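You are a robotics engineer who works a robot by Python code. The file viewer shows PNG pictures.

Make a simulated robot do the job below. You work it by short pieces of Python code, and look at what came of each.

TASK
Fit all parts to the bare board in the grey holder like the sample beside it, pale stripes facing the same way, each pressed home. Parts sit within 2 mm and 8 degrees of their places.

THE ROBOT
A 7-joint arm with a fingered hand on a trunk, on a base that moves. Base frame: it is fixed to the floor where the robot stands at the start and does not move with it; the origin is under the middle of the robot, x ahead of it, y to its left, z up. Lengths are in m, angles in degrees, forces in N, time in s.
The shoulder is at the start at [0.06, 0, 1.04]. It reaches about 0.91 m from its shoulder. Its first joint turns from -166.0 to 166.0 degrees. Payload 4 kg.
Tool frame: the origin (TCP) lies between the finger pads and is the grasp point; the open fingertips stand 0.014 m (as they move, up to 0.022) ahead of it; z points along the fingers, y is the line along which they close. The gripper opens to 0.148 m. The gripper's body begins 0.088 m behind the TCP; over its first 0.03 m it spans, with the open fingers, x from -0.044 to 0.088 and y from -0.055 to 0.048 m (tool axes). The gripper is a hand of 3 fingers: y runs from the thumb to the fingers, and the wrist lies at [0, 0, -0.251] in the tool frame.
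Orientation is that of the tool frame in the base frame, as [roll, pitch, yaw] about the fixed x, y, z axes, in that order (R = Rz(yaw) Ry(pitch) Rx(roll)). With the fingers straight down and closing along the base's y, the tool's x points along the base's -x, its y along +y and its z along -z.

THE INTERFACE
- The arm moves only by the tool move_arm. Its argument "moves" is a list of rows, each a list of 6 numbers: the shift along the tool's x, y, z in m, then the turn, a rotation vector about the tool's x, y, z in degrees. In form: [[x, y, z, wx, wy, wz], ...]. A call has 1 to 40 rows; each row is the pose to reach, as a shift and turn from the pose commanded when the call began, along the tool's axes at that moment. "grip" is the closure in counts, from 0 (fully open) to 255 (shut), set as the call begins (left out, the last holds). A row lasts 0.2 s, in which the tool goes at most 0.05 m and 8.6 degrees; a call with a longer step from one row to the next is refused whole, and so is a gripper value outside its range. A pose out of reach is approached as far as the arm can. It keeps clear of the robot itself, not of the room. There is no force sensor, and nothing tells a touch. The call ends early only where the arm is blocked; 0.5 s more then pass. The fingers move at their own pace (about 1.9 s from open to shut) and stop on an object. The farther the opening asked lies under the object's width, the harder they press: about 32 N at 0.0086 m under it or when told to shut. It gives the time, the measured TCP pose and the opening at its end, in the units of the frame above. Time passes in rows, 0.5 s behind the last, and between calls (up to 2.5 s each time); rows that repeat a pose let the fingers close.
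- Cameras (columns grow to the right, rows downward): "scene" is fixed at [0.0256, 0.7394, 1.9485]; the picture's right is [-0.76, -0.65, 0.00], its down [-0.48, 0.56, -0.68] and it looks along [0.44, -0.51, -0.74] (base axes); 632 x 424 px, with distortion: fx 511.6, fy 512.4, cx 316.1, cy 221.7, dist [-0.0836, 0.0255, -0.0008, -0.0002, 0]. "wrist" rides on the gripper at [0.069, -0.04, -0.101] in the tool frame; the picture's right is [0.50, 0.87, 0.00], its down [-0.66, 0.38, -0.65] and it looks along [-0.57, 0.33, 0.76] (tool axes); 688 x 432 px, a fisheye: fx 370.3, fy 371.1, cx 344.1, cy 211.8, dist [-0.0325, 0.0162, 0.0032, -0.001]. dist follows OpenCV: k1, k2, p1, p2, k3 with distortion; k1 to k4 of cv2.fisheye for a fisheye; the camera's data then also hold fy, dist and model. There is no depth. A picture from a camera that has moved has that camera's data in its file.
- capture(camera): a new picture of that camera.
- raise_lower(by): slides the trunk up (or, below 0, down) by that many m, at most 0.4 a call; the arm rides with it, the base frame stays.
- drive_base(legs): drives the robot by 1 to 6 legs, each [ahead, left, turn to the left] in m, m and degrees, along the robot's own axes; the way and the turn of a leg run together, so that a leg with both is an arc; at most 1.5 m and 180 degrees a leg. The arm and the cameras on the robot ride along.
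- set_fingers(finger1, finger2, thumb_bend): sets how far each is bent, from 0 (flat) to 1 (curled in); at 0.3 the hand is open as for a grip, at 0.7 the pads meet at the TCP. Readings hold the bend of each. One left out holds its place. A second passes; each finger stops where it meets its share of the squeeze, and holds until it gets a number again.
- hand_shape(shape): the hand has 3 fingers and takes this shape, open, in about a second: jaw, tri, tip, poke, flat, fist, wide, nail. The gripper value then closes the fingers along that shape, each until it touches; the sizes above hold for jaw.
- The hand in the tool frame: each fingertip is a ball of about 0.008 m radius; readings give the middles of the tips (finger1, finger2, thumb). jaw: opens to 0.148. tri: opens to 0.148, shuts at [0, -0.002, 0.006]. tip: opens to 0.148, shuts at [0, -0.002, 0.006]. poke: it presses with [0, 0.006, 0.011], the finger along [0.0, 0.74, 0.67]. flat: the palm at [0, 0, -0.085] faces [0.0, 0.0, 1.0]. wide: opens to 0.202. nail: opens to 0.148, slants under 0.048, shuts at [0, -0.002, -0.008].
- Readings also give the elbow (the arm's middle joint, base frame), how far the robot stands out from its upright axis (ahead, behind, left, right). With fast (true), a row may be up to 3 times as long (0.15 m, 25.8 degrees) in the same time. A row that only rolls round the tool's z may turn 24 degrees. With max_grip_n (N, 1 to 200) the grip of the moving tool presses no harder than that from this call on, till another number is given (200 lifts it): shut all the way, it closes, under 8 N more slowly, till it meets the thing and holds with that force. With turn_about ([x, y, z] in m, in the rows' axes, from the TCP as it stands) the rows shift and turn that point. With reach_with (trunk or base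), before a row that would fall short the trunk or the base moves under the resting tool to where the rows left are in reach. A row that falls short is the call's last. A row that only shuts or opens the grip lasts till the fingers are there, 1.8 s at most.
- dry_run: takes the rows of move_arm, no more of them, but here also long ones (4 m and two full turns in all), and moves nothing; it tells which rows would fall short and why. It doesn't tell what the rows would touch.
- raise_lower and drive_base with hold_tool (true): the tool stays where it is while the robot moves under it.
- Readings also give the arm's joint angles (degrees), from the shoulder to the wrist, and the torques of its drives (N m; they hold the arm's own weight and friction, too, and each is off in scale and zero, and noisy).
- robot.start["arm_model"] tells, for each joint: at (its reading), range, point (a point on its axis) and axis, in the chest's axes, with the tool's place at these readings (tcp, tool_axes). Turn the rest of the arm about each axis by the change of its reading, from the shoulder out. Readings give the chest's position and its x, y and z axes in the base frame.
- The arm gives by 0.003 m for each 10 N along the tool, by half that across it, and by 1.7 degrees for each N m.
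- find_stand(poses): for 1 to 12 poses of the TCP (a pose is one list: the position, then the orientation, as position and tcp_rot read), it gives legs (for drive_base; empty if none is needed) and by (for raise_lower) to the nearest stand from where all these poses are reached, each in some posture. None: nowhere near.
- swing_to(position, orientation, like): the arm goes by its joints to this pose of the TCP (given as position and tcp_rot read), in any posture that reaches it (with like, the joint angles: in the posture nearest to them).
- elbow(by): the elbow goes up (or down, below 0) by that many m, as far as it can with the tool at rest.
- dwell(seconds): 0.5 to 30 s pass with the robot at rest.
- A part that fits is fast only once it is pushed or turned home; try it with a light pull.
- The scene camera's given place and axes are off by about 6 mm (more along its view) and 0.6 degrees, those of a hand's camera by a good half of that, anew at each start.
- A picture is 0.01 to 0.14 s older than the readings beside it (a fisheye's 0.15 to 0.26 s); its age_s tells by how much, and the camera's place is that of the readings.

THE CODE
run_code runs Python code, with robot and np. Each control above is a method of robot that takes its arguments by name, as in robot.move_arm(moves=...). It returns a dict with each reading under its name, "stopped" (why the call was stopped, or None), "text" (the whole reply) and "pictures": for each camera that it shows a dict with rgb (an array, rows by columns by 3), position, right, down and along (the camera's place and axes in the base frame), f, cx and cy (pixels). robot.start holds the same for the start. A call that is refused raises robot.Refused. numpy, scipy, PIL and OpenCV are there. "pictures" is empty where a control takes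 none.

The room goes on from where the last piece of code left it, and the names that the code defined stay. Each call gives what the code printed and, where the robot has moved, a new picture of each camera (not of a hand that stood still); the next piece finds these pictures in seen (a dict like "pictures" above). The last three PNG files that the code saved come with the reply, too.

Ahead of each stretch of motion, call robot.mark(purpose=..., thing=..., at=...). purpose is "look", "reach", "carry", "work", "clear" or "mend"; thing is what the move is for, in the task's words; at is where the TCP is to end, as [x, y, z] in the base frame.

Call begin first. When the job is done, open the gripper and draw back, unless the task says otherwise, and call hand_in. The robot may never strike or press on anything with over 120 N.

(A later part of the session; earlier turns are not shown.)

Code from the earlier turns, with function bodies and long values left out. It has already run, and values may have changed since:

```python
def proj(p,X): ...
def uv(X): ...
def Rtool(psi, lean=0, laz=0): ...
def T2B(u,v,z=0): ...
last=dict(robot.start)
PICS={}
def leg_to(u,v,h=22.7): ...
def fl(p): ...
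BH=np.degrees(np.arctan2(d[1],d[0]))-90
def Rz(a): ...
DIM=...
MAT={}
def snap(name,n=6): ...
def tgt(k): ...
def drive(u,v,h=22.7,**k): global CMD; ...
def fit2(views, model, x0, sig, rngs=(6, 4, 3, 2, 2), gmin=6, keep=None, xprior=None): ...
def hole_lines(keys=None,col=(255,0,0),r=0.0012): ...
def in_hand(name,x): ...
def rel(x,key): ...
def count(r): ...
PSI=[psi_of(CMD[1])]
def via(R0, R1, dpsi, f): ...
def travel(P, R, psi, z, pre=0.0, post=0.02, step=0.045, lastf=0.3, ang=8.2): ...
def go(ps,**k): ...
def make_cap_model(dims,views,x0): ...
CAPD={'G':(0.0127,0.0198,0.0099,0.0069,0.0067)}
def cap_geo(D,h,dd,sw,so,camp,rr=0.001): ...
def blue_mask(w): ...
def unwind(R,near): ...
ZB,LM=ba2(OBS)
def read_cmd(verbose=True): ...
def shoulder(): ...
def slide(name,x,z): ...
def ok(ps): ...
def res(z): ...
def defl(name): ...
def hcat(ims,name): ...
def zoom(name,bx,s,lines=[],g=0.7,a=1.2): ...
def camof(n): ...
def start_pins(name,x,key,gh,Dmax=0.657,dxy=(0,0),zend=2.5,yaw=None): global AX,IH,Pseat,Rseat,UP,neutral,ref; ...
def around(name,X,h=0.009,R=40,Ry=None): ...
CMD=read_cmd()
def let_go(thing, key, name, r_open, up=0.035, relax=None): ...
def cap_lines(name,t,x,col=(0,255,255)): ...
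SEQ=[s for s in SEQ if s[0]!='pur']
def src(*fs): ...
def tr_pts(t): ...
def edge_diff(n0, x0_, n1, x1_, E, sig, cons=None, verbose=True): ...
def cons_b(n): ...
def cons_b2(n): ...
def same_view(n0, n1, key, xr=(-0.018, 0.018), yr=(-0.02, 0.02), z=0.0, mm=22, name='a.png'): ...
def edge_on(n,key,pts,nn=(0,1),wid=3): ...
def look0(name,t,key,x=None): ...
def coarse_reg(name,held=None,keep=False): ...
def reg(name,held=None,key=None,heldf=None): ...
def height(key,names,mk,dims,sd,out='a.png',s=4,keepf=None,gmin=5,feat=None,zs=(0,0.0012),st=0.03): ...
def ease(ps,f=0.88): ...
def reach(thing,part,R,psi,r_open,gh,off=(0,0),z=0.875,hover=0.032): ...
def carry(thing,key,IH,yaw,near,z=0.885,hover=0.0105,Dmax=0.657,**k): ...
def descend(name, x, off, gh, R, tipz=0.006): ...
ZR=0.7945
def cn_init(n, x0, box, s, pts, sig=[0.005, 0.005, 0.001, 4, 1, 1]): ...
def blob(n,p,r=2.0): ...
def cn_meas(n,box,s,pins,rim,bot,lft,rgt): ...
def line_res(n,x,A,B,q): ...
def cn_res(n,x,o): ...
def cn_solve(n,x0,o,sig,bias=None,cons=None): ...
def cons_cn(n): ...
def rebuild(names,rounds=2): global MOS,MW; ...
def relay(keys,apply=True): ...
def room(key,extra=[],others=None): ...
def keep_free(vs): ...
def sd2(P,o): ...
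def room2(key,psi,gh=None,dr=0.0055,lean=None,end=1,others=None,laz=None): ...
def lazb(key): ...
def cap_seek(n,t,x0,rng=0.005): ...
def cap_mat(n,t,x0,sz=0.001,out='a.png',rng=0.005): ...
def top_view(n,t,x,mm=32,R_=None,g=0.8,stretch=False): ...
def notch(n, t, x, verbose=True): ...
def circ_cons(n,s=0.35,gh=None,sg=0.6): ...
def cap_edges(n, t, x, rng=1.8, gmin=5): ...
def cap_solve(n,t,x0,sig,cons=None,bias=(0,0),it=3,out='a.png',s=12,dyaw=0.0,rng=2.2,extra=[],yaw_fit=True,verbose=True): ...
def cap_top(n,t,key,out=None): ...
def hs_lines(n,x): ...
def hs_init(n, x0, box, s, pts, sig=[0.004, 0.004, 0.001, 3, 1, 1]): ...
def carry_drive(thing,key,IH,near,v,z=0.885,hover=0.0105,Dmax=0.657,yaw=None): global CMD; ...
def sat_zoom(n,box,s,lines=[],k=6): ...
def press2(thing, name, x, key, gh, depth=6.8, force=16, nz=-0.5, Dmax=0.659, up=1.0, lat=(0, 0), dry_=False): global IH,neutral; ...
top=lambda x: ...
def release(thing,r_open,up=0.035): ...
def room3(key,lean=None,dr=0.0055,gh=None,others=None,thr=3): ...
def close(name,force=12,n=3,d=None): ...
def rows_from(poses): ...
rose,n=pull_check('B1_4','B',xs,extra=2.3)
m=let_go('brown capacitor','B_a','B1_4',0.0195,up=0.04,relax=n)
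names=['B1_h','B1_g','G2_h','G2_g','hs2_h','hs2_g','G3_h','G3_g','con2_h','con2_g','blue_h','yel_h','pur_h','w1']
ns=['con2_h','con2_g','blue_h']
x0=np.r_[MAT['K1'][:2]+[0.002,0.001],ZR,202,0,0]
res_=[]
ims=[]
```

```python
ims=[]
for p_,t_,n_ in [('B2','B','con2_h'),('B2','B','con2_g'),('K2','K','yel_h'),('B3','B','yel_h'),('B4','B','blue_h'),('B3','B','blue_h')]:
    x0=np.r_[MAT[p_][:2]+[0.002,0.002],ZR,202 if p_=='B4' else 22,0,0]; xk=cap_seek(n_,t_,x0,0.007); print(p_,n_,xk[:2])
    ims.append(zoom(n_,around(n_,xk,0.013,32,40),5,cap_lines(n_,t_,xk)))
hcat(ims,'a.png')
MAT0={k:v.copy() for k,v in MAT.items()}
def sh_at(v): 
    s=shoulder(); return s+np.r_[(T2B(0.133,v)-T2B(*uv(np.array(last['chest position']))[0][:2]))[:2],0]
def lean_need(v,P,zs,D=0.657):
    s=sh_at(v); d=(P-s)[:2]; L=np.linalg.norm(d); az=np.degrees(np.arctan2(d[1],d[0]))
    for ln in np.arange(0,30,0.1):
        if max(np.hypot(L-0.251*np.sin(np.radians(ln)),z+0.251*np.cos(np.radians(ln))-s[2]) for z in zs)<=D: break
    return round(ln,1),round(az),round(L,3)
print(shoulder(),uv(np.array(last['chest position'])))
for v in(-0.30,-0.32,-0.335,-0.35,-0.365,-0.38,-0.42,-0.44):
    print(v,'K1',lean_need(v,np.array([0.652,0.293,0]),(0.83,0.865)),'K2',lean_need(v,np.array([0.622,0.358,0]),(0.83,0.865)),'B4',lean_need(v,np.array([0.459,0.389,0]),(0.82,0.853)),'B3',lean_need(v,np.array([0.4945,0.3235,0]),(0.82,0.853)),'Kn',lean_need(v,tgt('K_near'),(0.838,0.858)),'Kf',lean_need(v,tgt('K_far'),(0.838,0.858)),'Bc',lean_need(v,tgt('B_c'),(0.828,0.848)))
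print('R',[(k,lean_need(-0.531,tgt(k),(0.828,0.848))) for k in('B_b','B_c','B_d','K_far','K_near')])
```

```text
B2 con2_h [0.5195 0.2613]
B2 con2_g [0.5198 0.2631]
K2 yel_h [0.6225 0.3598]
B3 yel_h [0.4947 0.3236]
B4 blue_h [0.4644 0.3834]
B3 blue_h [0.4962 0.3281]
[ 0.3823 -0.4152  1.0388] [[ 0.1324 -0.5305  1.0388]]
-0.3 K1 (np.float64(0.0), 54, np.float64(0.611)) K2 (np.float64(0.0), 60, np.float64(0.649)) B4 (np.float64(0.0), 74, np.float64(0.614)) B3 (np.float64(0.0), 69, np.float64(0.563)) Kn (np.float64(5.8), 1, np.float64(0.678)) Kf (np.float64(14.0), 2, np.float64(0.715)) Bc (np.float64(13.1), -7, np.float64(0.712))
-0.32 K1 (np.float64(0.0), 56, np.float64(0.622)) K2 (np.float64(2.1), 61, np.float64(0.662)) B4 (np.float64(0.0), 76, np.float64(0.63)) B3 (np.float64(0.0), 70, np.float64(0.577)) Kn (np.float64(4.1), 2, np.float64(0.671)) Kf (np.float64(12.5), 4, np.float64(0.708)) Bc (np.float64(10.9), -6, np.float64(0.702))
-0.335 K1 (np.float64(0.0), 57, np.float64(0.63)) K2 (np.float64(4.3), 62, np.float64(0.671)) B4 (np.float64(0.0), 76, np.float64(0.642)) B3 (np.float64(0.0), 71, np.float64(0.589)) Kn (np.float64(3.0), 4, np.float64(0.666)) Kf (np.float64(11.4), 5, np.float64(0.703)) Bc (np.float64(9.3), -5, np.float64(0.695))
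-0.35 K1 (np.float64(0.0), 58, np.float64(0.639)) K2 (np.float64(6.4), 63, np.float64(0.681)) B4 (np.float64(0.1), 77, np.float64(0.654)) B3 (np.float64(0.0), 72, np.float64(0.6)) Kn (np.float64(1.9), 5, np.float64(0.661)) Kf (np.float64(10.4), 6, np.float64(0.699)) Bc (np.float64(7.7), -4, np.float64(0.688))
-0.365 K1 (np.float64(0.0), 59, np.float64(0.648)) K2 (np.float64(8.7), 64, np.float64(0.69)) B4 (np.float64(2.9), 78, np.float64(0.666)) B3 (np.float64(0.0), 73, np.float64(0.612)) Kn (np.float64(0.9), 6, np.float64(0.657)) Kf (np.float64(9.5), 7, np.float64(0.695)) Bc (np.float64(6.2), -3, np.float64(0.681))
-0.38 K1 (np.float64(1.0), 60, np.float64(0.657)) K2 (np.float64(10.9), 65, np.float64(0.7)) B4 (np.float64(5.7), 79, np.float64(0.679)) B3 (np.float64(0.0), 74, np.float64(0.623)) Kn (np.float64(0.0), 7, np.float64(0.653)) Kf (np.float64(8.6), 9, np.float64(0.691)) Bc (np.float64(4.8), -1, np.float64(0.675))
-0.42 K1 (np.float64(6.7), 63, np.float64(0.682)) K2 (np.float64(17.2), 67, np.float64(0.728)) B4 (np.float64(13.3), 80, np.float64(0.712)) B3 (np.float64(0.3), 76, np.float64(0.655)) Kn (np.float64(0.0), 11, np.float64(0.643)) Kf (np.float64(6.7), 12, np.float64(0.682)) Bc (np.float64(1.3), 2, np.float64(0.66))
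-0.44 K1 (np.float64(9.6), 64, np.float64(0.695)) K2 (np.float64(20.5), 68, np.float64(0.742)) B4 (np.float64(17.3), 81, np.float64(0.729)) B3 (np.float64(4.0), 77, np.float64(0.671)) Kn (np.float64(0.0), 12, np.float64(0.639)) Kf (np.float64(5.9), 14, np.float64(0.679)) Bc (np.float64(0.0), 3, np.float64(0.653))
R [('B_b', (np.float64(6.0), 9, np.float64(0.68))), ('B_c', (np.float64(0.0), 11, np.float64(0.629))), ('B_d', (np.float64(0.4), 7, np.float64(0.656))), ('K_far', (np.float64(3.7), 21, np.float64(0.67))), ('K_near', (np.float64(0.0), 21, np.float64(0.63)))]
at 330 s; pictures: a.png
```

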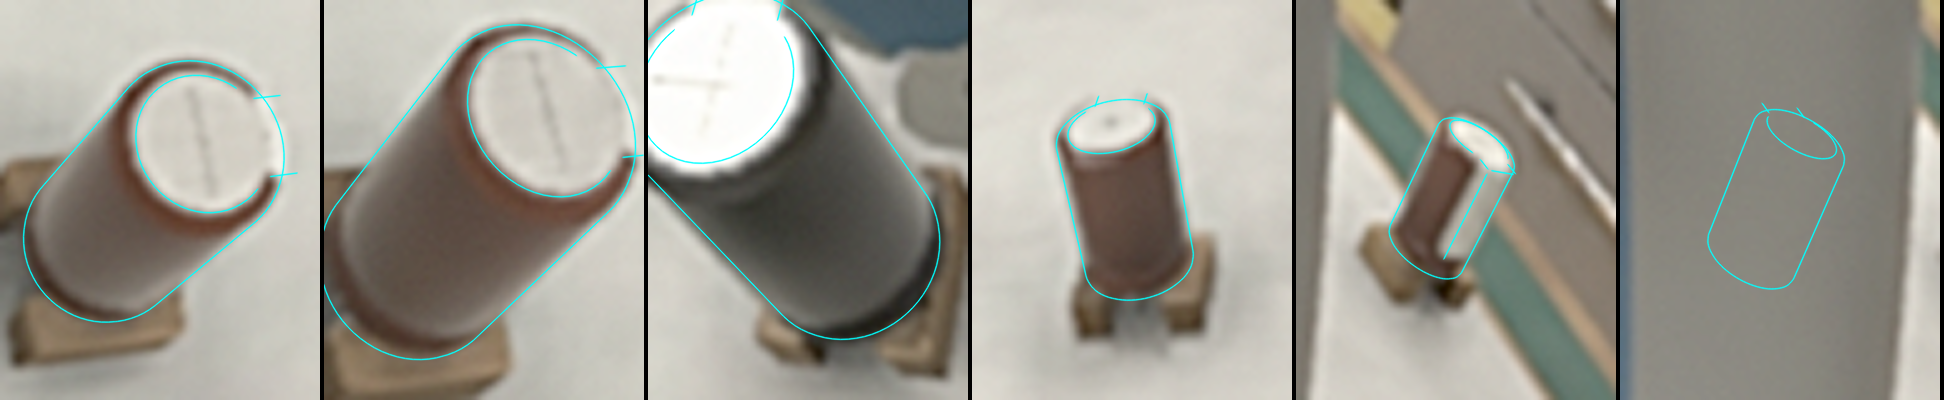

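```python
MAT['K1'][:2]=[0.6515,0.2930]; MAT['K2'][:2]=[0.6225,0.3595]; MAT['B2'][:2]=[0.5195,0.262]; MAT['B3'][:2]=[0.4947,0.3240]; MAT['B4'][:2]=[0.460,0.388]
def reach_drive(thing,part,R,psi,r_open,gh,v,z=0.89,hover=0.034):
    global CMD
    d=T2B(0.133,v)-T2B(*uv(np.array(last['chest position']))[0][:2]); d=np.r_[d[:2],0]
    P=np.r_[MAT[part][:2],ZR+gh]-R[:,2]*0.006; Ph=P+[0,0,hover]
    ps=travel(Ph-d,R,psi,max(z,Ph[2]+0.008),post=0,lastf=0.4); ok(ps); robot.mark(purpose='reach',thing=thing,at=fl(P))
    go(ps,grip=count(r_open)); drive(0.133,v); CMD=read_cmd(); PSI[0]=unwind(CMD[1],PSI[0]); return snap(part+'_h')
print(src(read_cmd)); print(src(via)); print(PSI)
lnK,azK,_=lean_need(-0.342,tgt('K_near'),(0.838,0.858)); print(lnK,azK)
Rk=Rz(202-BH)@Rtool(BH-170,lnK,azK); psiK=unwind(Rk,32); print(psiK)
d=np.r_[(T2B(0.133,-0.342)-T2B(*uv(np.array(last['chest position']))[0][:2]))[:2],0]
Ph=np.r_[MAT['K1'][:2],ZR+0.030+0.034]-Rk[:,2]*0.006
ps=travel(Ph-d,Rk,psiK,0.89,post=0,lastf=0.4); print(len(ps)); print(np.array([p[0] for p in ps]).round(3)); print(robot.dry_run(moves=rows_from(ps[:40]))['text'])
```

```text
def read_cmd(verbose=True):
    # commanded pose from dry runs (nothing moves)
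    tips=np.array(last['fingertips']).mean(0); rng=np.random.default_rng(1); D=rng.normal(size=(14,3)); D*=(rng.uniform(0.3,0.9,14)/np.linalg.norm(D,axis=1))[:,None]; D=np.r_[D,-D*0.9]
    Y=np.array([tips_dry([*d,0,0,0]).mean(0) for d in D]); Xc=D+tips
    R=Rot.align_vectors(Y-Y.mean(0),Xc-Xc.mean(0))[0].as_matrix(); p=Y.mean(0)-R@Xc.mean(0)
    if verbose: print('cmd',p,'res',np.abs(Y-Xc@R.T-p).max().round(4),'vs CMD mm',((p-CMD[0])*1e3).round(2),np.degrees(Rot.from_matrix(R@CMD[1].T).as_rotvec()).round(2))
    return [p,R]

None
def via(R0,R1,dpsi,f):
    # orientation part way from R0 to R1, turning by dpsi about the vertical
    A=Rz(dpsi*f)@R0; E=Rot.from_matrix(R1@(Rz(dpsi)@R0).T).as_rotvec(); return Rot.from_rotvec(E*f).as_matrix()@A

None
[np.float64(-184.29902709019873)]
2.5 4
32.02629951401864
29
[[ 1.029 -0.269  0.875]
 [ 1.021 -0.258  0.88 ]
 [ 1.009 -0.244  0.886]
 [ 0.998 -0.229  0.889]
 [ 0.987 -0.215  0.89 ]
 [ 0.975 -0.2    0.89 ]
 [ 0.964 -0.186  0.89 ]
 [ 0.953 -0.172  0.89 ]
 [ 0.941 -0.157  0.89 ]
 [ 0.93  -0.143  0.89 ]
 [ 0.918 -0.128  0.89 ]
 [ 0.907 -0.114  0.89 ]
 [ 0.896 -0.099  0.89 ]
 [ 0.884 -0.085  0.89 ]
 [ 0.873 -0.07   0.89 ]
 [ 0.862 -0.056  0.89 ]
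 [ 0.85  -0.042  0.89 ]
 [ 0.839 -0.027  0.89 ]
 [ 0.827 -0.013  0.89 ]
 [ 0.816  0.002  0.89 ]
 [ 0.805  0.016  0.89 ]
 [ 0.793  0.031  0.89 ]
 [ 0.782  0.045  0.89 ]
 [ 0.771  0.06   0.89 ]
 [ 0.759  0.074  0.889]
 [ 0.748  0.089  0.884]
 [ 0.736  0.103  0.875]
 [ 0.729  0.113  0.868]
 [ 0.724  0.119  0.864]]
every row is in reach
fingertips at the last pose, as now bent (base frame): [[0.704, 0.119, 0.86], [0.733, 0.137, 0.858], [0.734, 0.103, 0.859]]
at 330 s; pictures: scene, wrist
```

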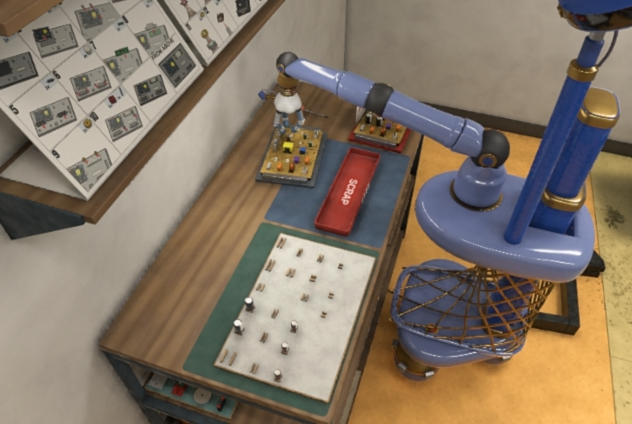

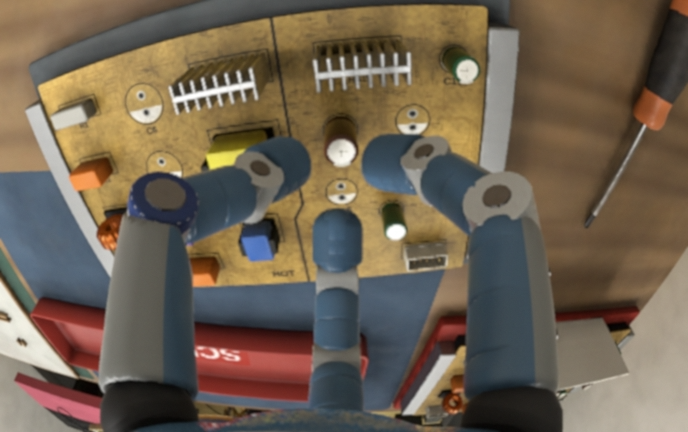

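```python
Rk=Rz(202-BH)@Rtool(BH-45,lnK,azK); psiK=unwind(Rk,-203); print(psiK)
Ph=np.r_[MAT['K1'][:2],ZR+0.030+0.034]-Rk[:,2]*0.006
ps=travel(Ph-d,Rk,psiK,0.89,post=0,lastf=0.4); print(len(ps)); print(robot.dry_run(moves=rows_from(ps[:40]+[(Ph-d-[0,0,0.036],Rk)]))['text'])
print(robot.start['arm_model'][-1] if isinstance(robot.start['arm_model'],list) else robot.start['arm_model']['joints'][-1])
Rt_=Rz(-8)@Rk; print(robot.dry_run(moves=rows_from(ps[:40]+[(Ph-d-[0,0,0.036],Rt_)]))['text'])
```

```text
-203.01582019657016
14
every row is in reach
fingertips at the last pose, as now bent (base frame): [[0.736, 0.103, 0.823], [0.704, 0.117, 0.823], [0.731, 0.137, 0.823]]
Traceback (most recent call last):
  File "code296", line 4, in <module>
    print(robot.start['arm_model'][-1] if isinstance(robot.start['arm_model'],list) else robot.start['arm_model']['joints'][-1])
                                                                                         ~~~~~~~~~~~~~~~~~~~~~~~~^^^^^^^^^^
KeyError: 'joints'
at 330 s; pictures: scene, wrist
```

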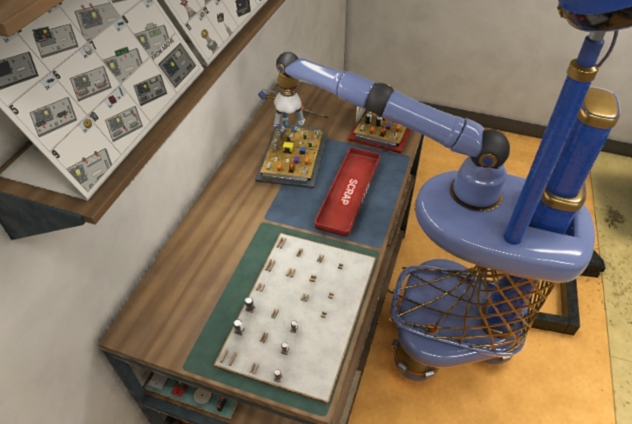

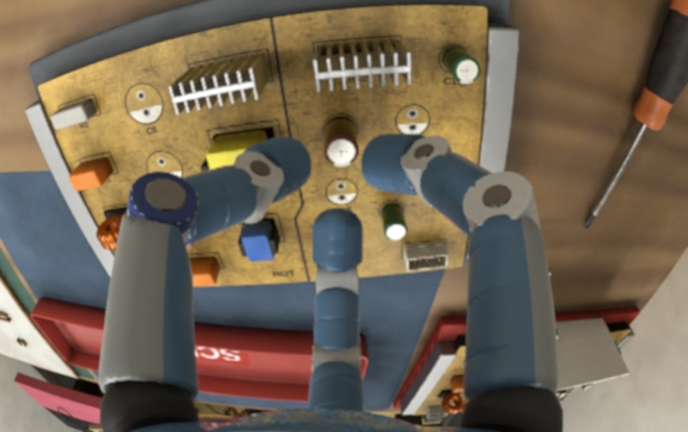

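```python
Rt_=Rz(-6)@Rk; print(robot.dry_run(moves=rows_from(ps[:40]+[(Ph-d-[0,0,0.036],Rt_)]))['text'])
reach_drive('black capacitor','K1',Rk,psiK,0.024,0.030,-0.342)
x0=np.r_[MAT['K1'][:2],ZR,202,0,0]; xk=cap_seek('K1_h','K',x0,0.008); print(xk)
hcat([zoom('K1_h',around('K1_h',xk,0.017,42,50),9,cap_lines('K1_h','K',xk)),zoom('K1_h',around('K1_h',xk,0.017,42,50),9)],'a.png')
```

```text
every row is in reach
fingertips at the last pose, as now bent (base frame): [[0.734, 0.102, 0.823], [0.704, 0.119, 0.823], [0.733, 0.136, 0.823]]
t 333.8 pos [0.7235, 0.1196, 0.864] rot [179.1, 2.5, -23.0] gap 0.0333 stopped None 
  q [-48.8, 69.6, -48.6, 40.6, 47.1, 83.9, 154.6] base [0.325, -0.4382, 22.7] chest [0.3267, -0.4381, 1.0389]
t 335.8 pos [0.6515, 0.2941, 0.864] rot [179.2, 2.5, -22.9] gap 0.0333 stopped None 
  q [-48.8, 69.5, -48.6, 40.7, 47.1, 83.8, 154.5] base [0.2557, -0.266, 22.4] chest [0.2552, -0.265, 1.039]
base uv [ 0.1332 -0.343   1.039 ] 22.693026085791768 [0.691, 0.291, 0.415, 0.327]
cmd [0.6515 0.2933 0.8637] res 0.0003 vs CMD mm [-0.46  0.94 -0.76] [-0.01  0.16  0.09]
K1_h cam in cmd frame [ 0.0683 -0.0396 -0.1003]
[  0.6486   0.2928   0.7945 202.       0.       0.    ]
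at 336 s; pictures: scene, wrist, a.png
```

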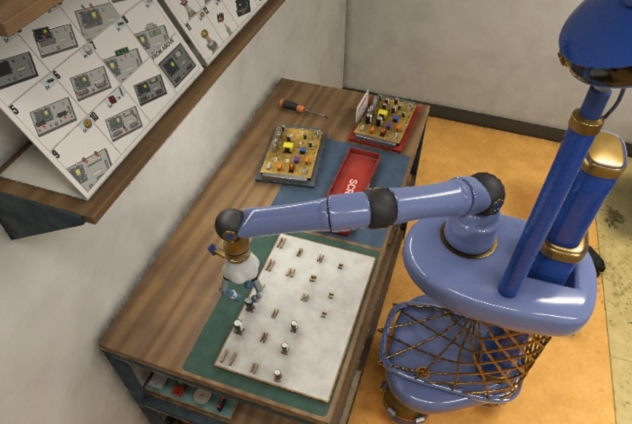

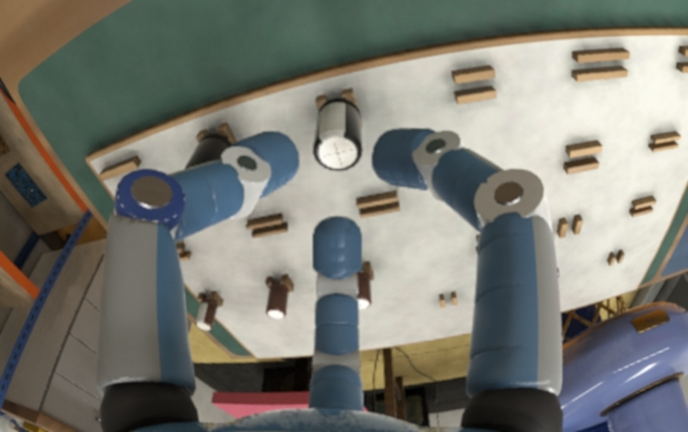

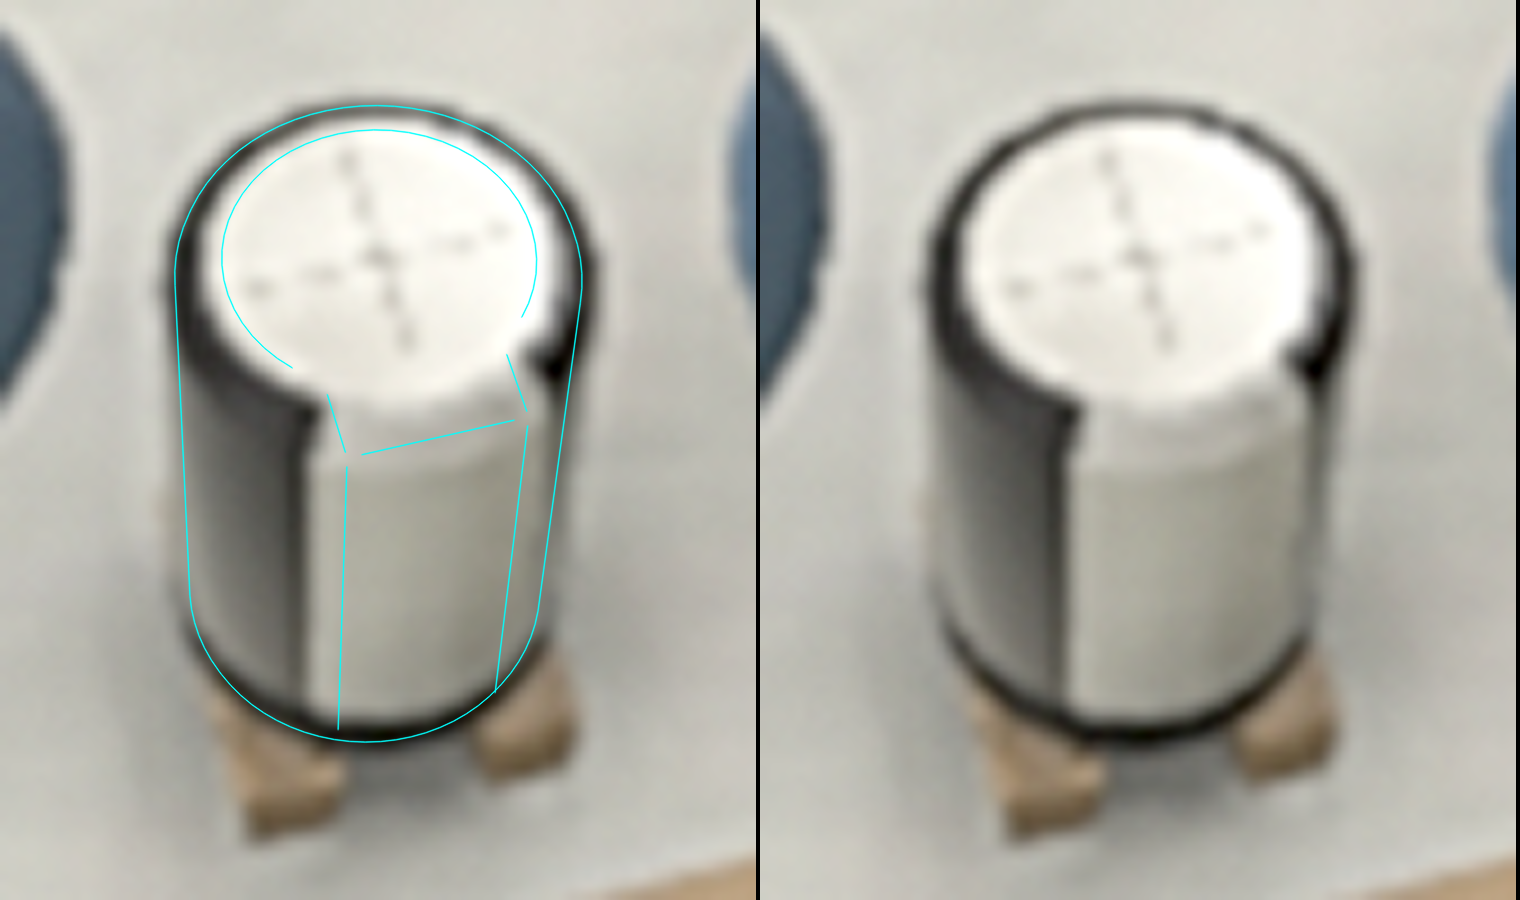

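```python
n_='K1_h'; vs=[(PICS[n_],camof(n_),None,None)]
x0=np.r_[xk[:6],0.0205,0.0348,0.0162,0.0105,0.0102]
m_=make_cap_model(None,vs,x0)
xf,sd,data,md=fit2(vs,m_,x0,[.002,.002,0,4,0,0,.001,.002,.001,.002,.0004],rngs=(3,2,1.5,1.5),keep=keep_free(vs)); print(xf[:6],(xf[6:]*1e3).round(2),(sd*1e3).round(2),md)
CAPD['K']=tuple(xf[6:11])
hcat([zoom('K1_h',around('K1_h',xf,0.017,42,50),9,cap_lines('K1_h','K',xf)),zoom('K1_h',around('K1_h',xf,0.017,42,50),9)],'a.png')
xk=cap_solve('K1_h','K',xf[:6],[.002,.002,1e-6,0,.3,.3],out='b.png')
```

```text
[  0.6487   0.2929   0.7945 198.4646   0.       0.    ] [21.68 34.24 16.54 11.01 11.36] [  0.1    0.03   0.   370.42   0.     0.     0.09   0.18   0.09   0.12   0.17] 0.1254325254573446
K1_h notch centre, width [[0.25, 9.36, 1.75, -1.57], [0.0, 9.61, 1.93, -1.57]]
K1_h [  0.6487   0.293    0.7945 202.7146   0.0949  -0.125 ] sd [0.07 0.09 0.  ] [0.2 0.2] edges (n, bias, sd) [(30, -0.05, 0.13), (19, -0.01, 0.26)] in tool [ 0.6 -0.1 68.7]
tips in part [[-8.4, 23.7, 63.6], [22.0, -5.7, 63.6], [-20.0, -14.8, 63.4]]
at 336 s; pictures: a.png, b.png
```

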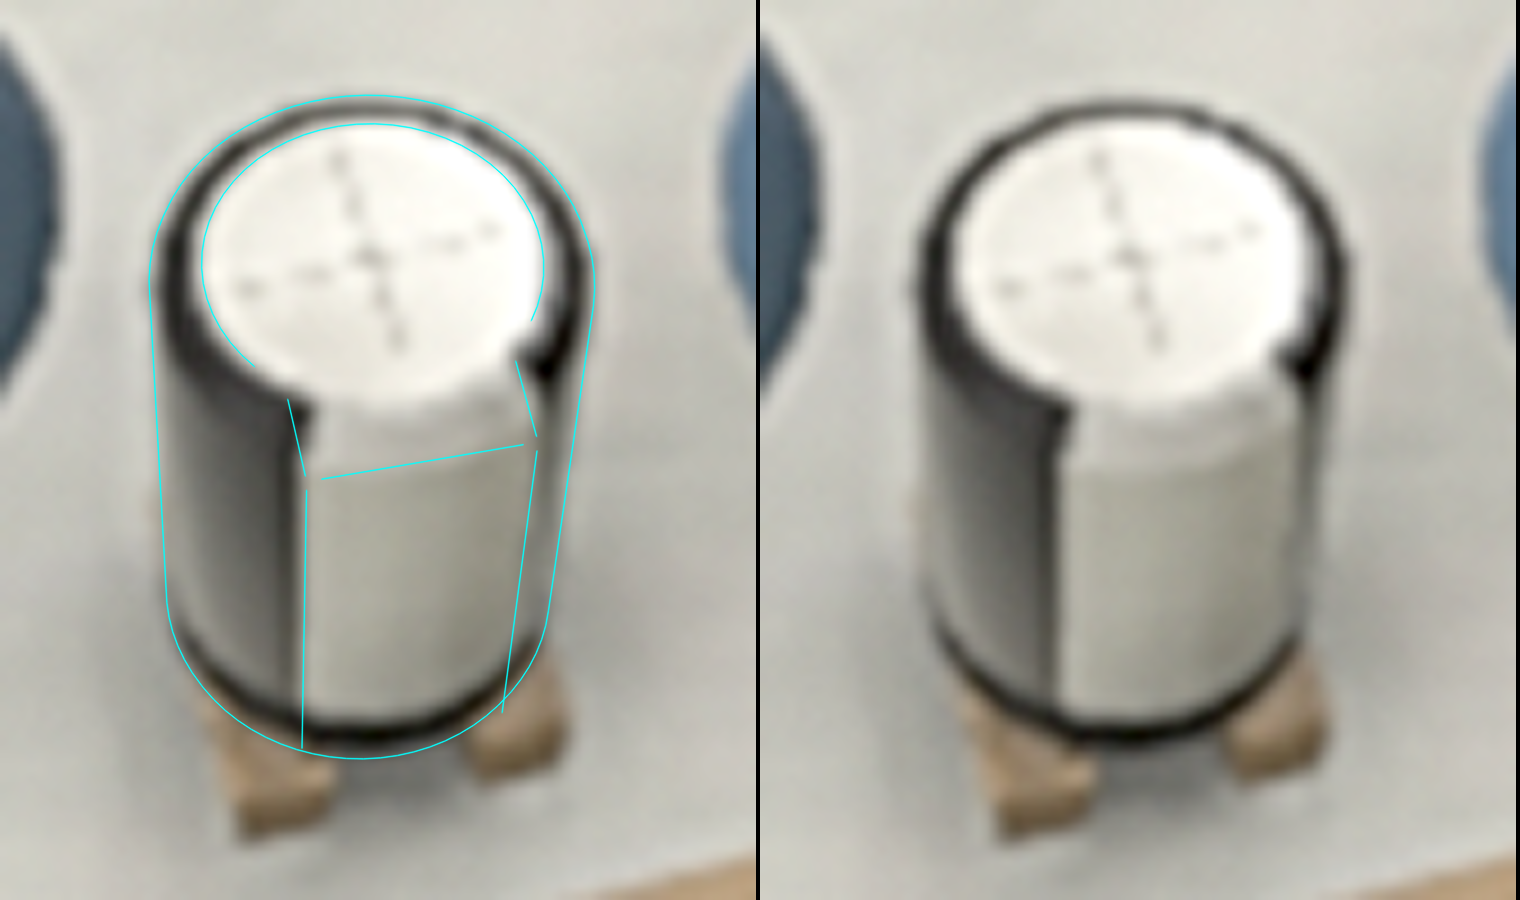

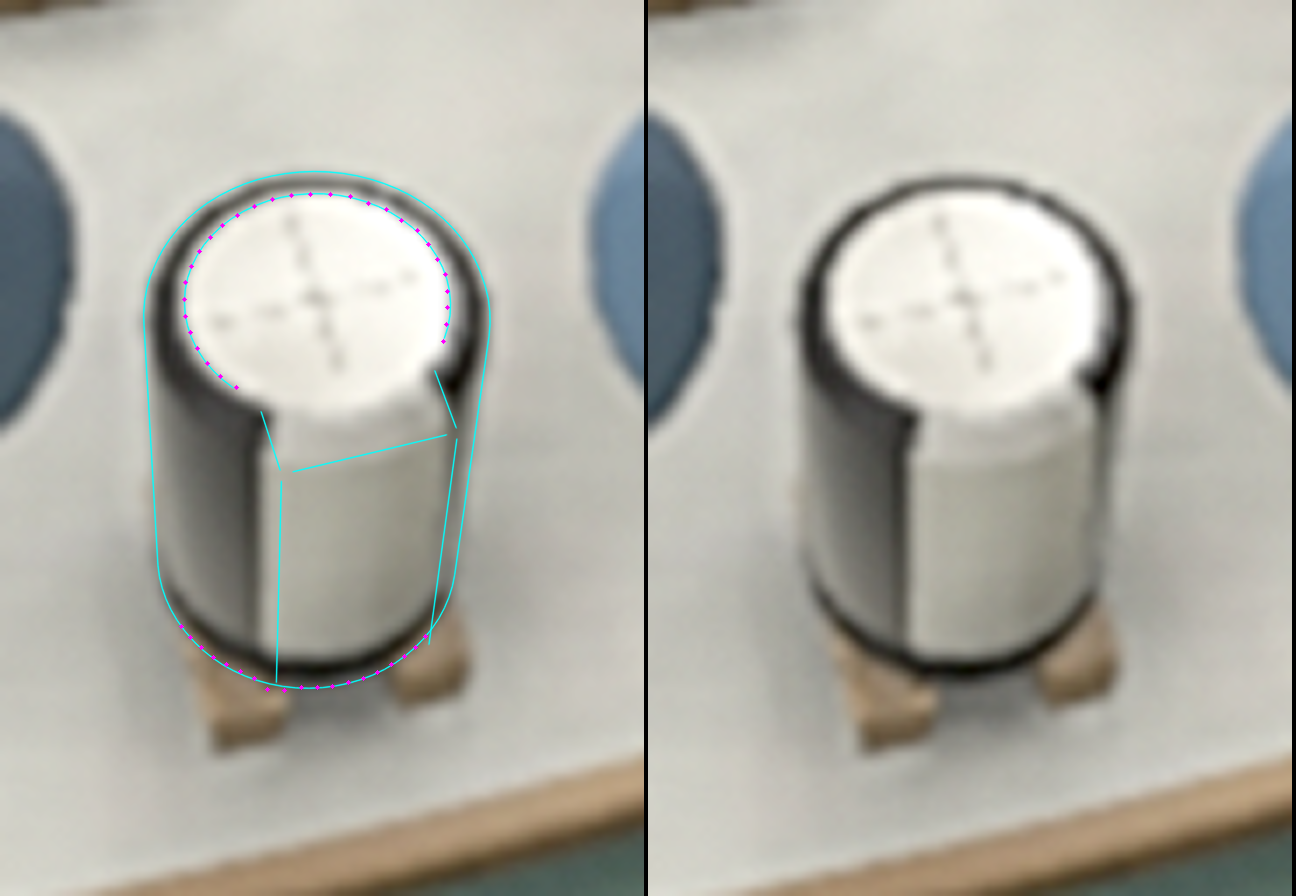

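```python
CAPD['K']=(0.0216,0.0343,0.0165,0.0110,0.0096); DIM['K']=('c',0.0217,0.0217,0.0348)
room3('K_near',gh=0.029,lean=2.5,thr=7)
descend('K1_h',xk,(0,0),0.029,Rk)
xg=cap_solve('K1_g','K',cap_seek('K1_g','K',xk,0.002),[.002,.002,.001,0,.3,.3])
```

```text
K_near -195:7.1 -190:7.5 -185:8.0 -180:8.8 -175:9.5 -170:10.3 -165:11.4 -160:10.0 -155:8.6 -70:7.2 -65:7.7 -60:8.4 -55:9.2 -50:10.2 -45:8.8 45:7.1 50:7.5 55:8.0 60:8.5
correction mm [ -2.2   0.1 -33.7]
K1_g cam in cmd frame [ 0.0701 -0.0387 -0.0999]
K1_g notch centre, width [[0.25, 9.34, 1.69, -1.37], [0.25, 9.52, 1.69, -1.41]]
K1_g [  0.6501   0.2906   0.7944 202.8396   0.0858  -0.2338] sd [0.17 0.1  0.26] [0.2 0.2] edges (n, bias, sd) [(30, -0.05, 0.18), (19, -0.03, 0.29)] in tool [ 2.1 -0.1 34.9]
tips in part [[-5.9, 22.0, 29.9], [24.3, -7.5, 30.0], [-17.7, -16.4, 29.6]]
at 337 s; pictures: scene, wrist, a.png
```

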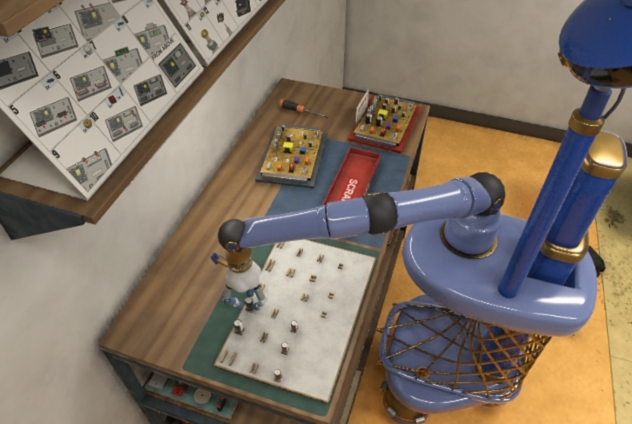

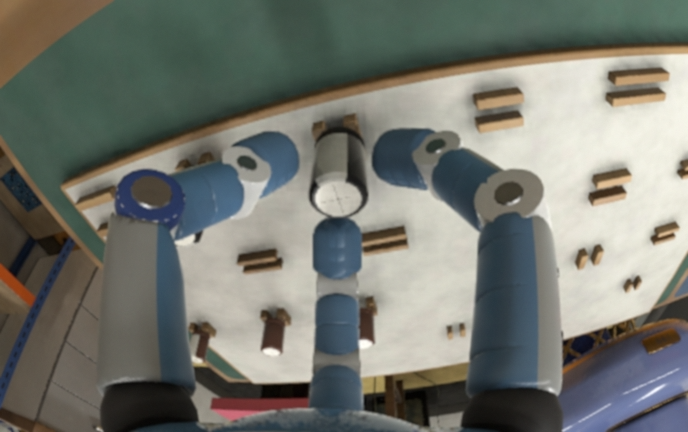

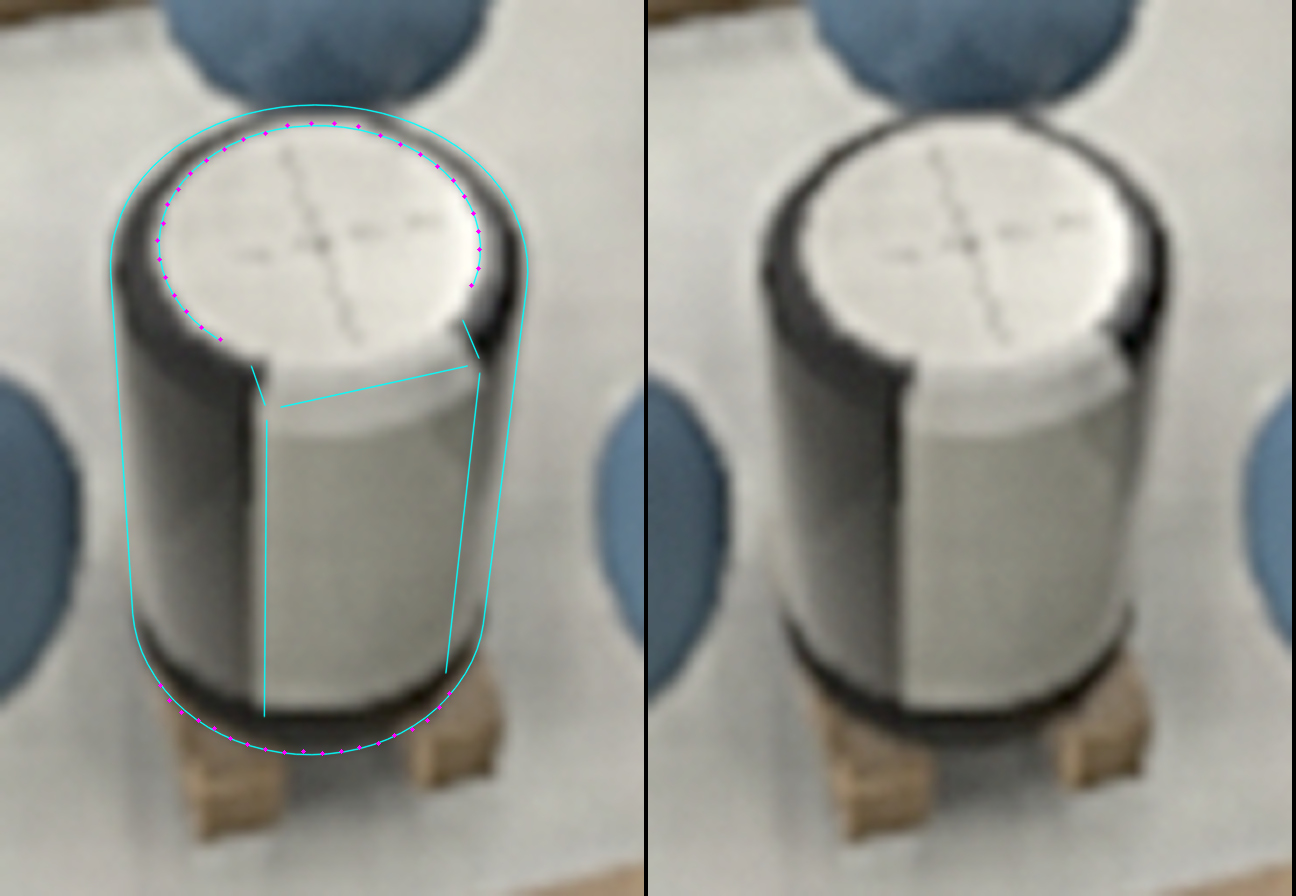

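```python
close('K1_c',force=12)
xc=cap_solve('K1_c','K',cap_seek('K1_c','K',xg,0.002),[.002,.002,.0005,0,3,3],cons=circ_cons('K1_c',0.35))
```

```text
t 338.6 pos [0.6496, 0.293, 0.8296] rot [179.2, 2.5, -22.9] gap 0.0181 stopped None 
  q [-49.6, 71.3, -47.5, 43.7, 47.5, 79.7, 153.5] base [0.2558, -0.2664, 22.4] chest [0.2559, -0.2653, 1.039]
K1_c cam in cmd frame [ 0.0701 -0.0388 -0.1   ]
[[0.0153, 0.0082, 0.0067], [-0.013, 0.0075, 0.0045], [0.0001, -0.0151, 0.0059]]
K1_c notch centre, width [[0.25, 9.47, 1.34, -1.46], [0.25, 9.79, 1.42, -1.4]]
K1_c [  0.6496   0.2909   0.7958 202.3396  -0.1047   0.9272] sd [0.17 0.1  0.29] [0.2 0.3] edges (n, bias, sd) [(30, 0.01, 0.12), (19, -0.0, 0.2)] in tool [ 1.4  0.  33.6]
tips in part [[-4.7, 16.1, 26.5], [14.7, -4.5, 29.5], [-10.5, -11.1, 27.6]]
at 339 s; pictures: scene, wrist, a.png
```

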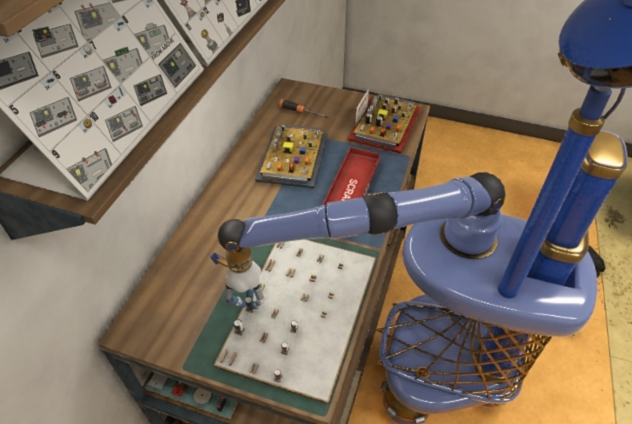

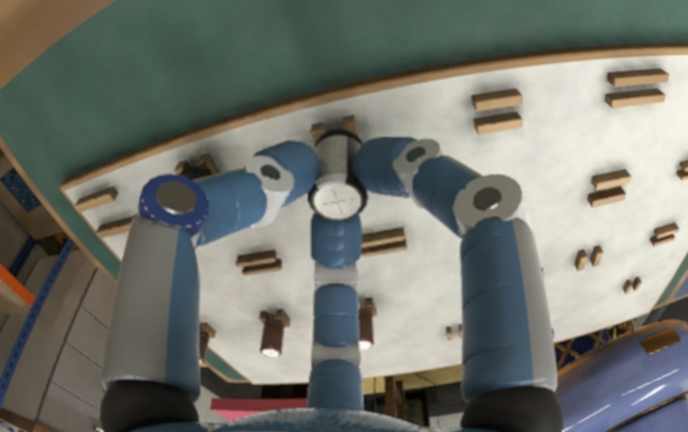

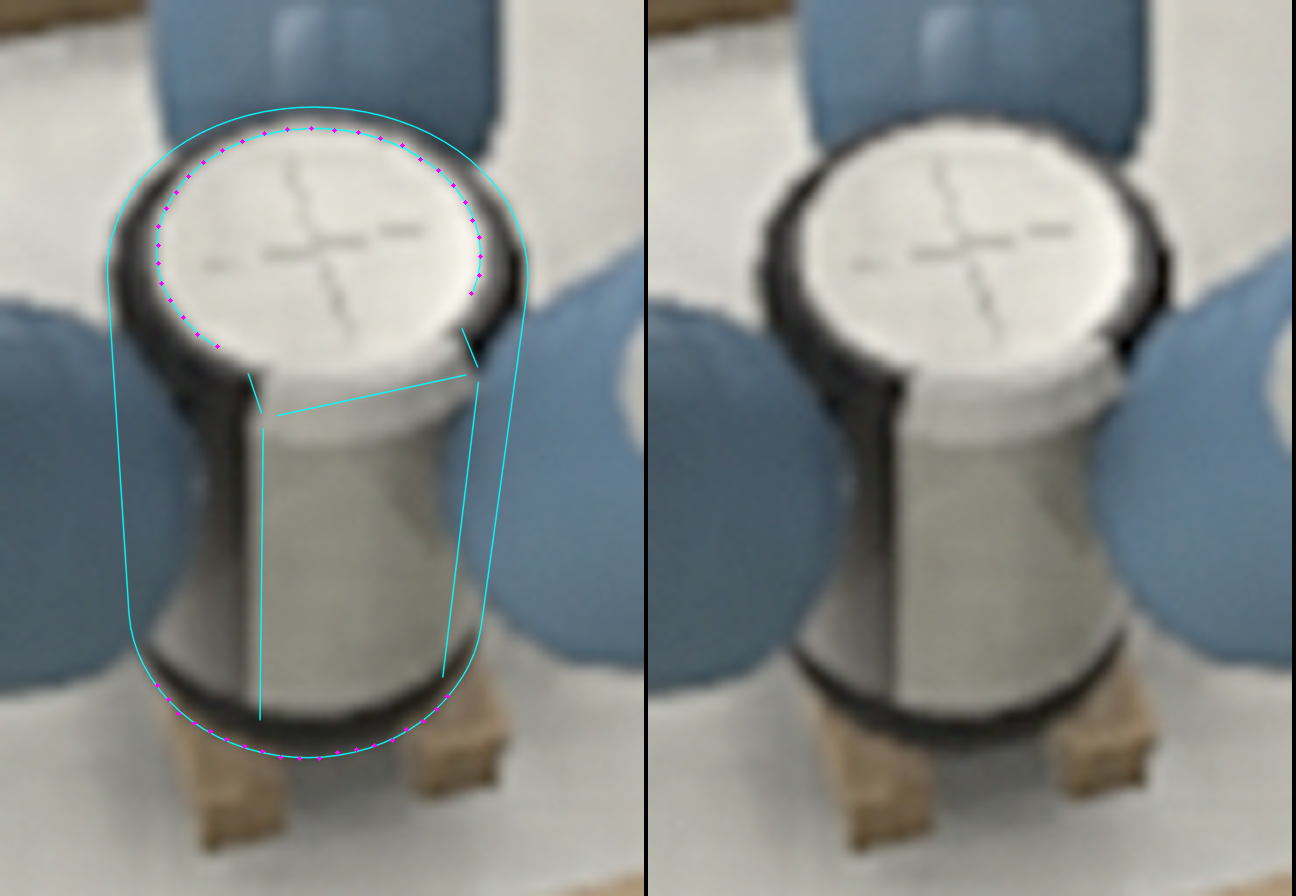

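```python
xc=slide('K1_c',xc,0.7948); IH=in_hand('K1_c',xc); print(IH[0]*1e3); SEQ.append(('K1','K_near'))
carry('black capacitor','K_near',IH,BH,-14,z=0.893,Dmax=0.658)
x0=look0('K1_1','K','K_near')
x1=cap_solve('K1_1','K',x0,[.001,.001,.0004,0,2,2],extra=hole_lines(['K_near'])); print(rel(x1,'K_near'))
```

```text
[ 0.811   0.3231 34.6502]
tilt 1.1 lean 2.8
t 344.5 pos [0.9721, -0.1957, 0.8527] rot [179.1, 2.7, 165.9] gap 0.0179 stopped None 
  q [14.2, 68.5, -15.6, 33.3, 15.0, 76.4, -76.1] base [0.2558, -0.2664, 22.4] chest [0.2561, -0.2654, 1.0388]
K1_1 cam in cmd frame [ 0.0671 -0.0395 -0.0998]
K1_1 dense n 51584 corr 0.94 del [-1.04 -0.87 -0.97 -0.78  0.71 -1.07] last step 0.00
pred off mm [ 0.22 -0.69  9.99] yaw -0.1 tilt [-0.3 -1.2]  tool-cmd mm [ 0.29 -0.9  -0.51] [[0.0148, 0.0075, 0.006], [-0.013, 0.0075, 0.0045], [0.0009, -0.0144, 0.005]]
K1_1 notch centre, width [[0.0, 9.4, 3.01, -2.86], [-0.25, 9.66, 3.31, -2.95]]
K1_1 [ 0.9728 -0.193   0.8186 31.0316 -1.841  -1.142 ] sd [0.18 0.11 0.29] [0.2 0.3] edges (n, bias, sd) [(30, 0.06, 0.12), (17, -0.0, 0.53)] in tool [ 0.8  0.9 34.1]
tips in part [[-6.4, 14.1, 28.1], [13.1, -5.6, 30.1], [-12.2, -11.2, 28.4]]
off mm [ 0.62 -0.26 10.54] yaw -0.3 tilt [-2.2 -0. ]
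at 345 s; pictures: scene, wrist, a.png
```

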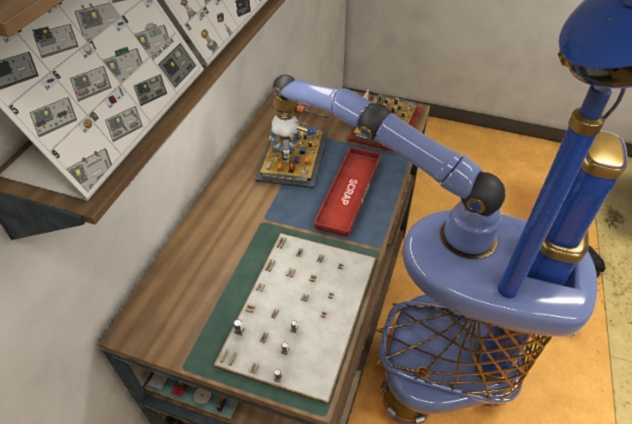

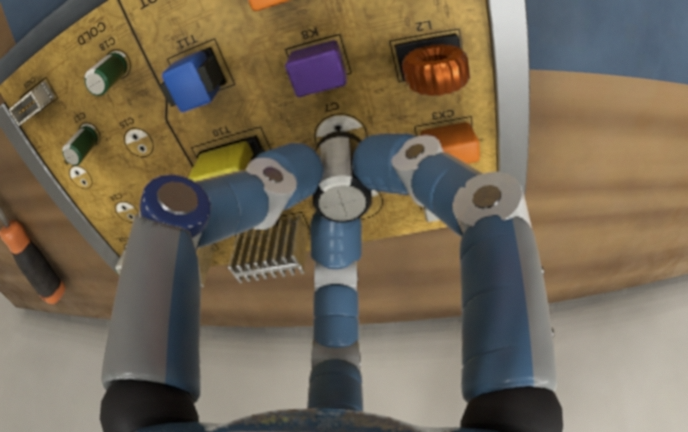

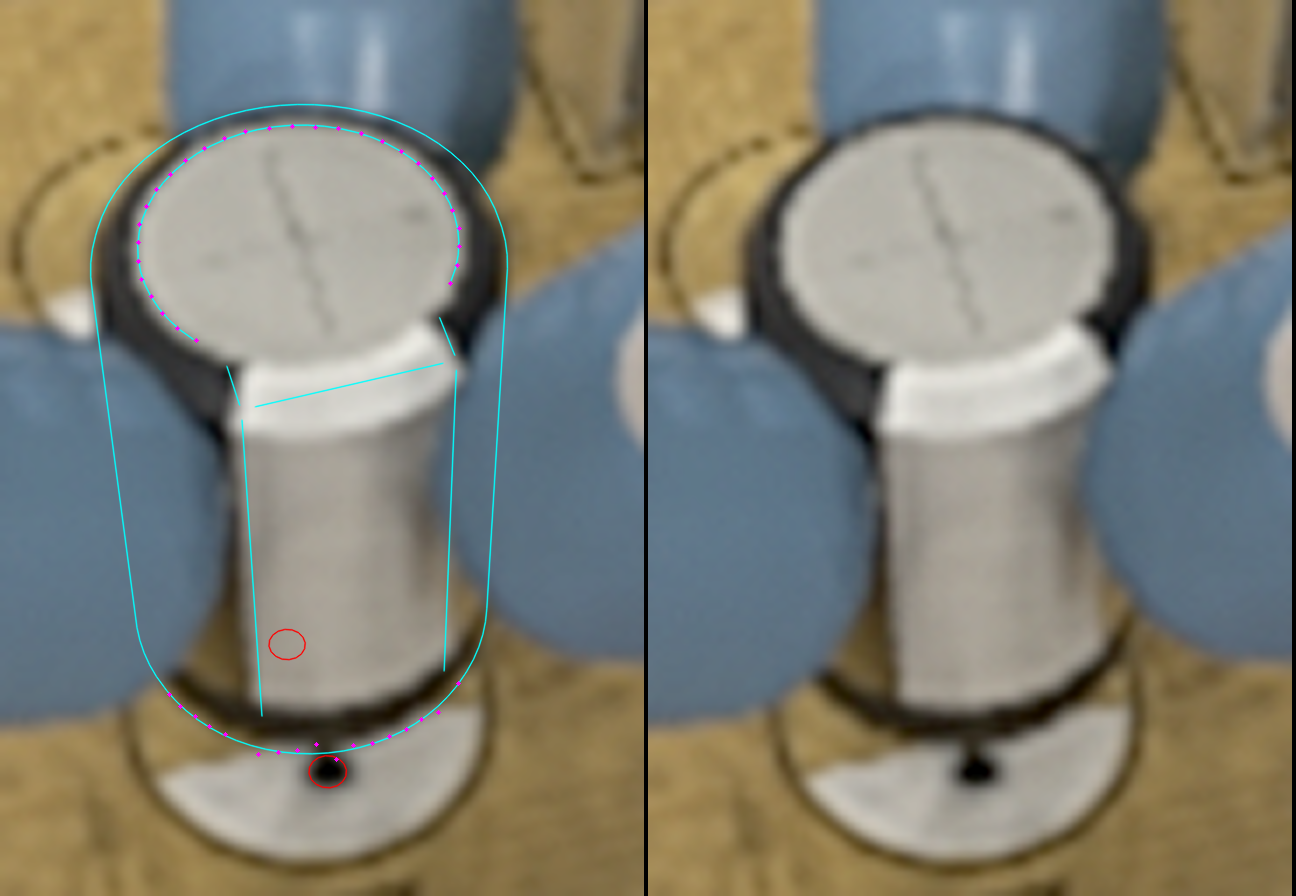

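```python
x1=slide('K1_1',x1,ZB+0.0103); print(rel(x1,'K_near'))
start_pins('K1_1',x1,'K_near',0.029,Dmax=0.659)
x0=look0('K1_2','K','K_near'); defl('K1_2')
x2=cap_solve('K1_2','K',x0,[.001,.001,.0004,0,2,2],extra=hole_lines(['K_near'])); print(rel(x2,'K_near'))
```

```text
off mm [ 0.77 -0.31 10.3 ] yaw -0.3 tilt [-2.2 -0. ]
part tilt for reach 0.0 hand lean 2.5
t 345.8 pos [0.9727, -0.1956, 0.8476] rot [178.0, 1.3, 166.2] gap 0.0184 stopped None 
  q [15.7, 71.2, -14.6, 28.7, 15.7, 79.2, -76.6] base [0.2558, -0.2664, 22.4] chest [0.2557, -0.2655, 1.0389]
K1_2 cam in cmd frame [ 0.0667 -0.0402 -0.1023]
K1_2 dense n 52217 corr 0.95 del [ 0.64 -0.44 -0.3  -1.19 -0.09  0.33] last step 0.00
pred off mm [ 0.69 -0.27  4.75] yaw 0.1 tilt [-0.4  0.1]  tool-cmd mm [ 1.03 -0.93  1.75] [[0.0153, 0.0081, 0.005], [-0.0143, 0.0087, 0.005], [-0.0007, -0.0127, 0.0034]]
defl [ 0.74 -0.03  2.26] F [ 0.8 -0.7 -4.7]
K1_2 TCP over board 39.1 tip centres [34.  34.7 35.2]
K1_2 notch centre, width [[0.0, 9.4, 3.02, -2.48], [0.0, 9.59, 3.33, -2.61]]
K1_2 [ 0.9728 -0.1927  0.8133 30.8617 -1.0986  0.6764] sd [0.17 0.11 0.29] [0.2 0.3] edges (n, bias, sd) [(30, 0.05, 0.12), (19, -0.01, 0.24)] in tool [ 0.9  1.3 33.8]
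tips in part [[-7.3, 14.4, 28.7], [14.2, -6.0, 29.6], [-10.6, -11.6, 29.5]]
off mm [0.73 0.05 5.34] yaw -0.4 tilt [-0.6  1.1]
at 346 s; pictures: scene, wrist, a.png
```

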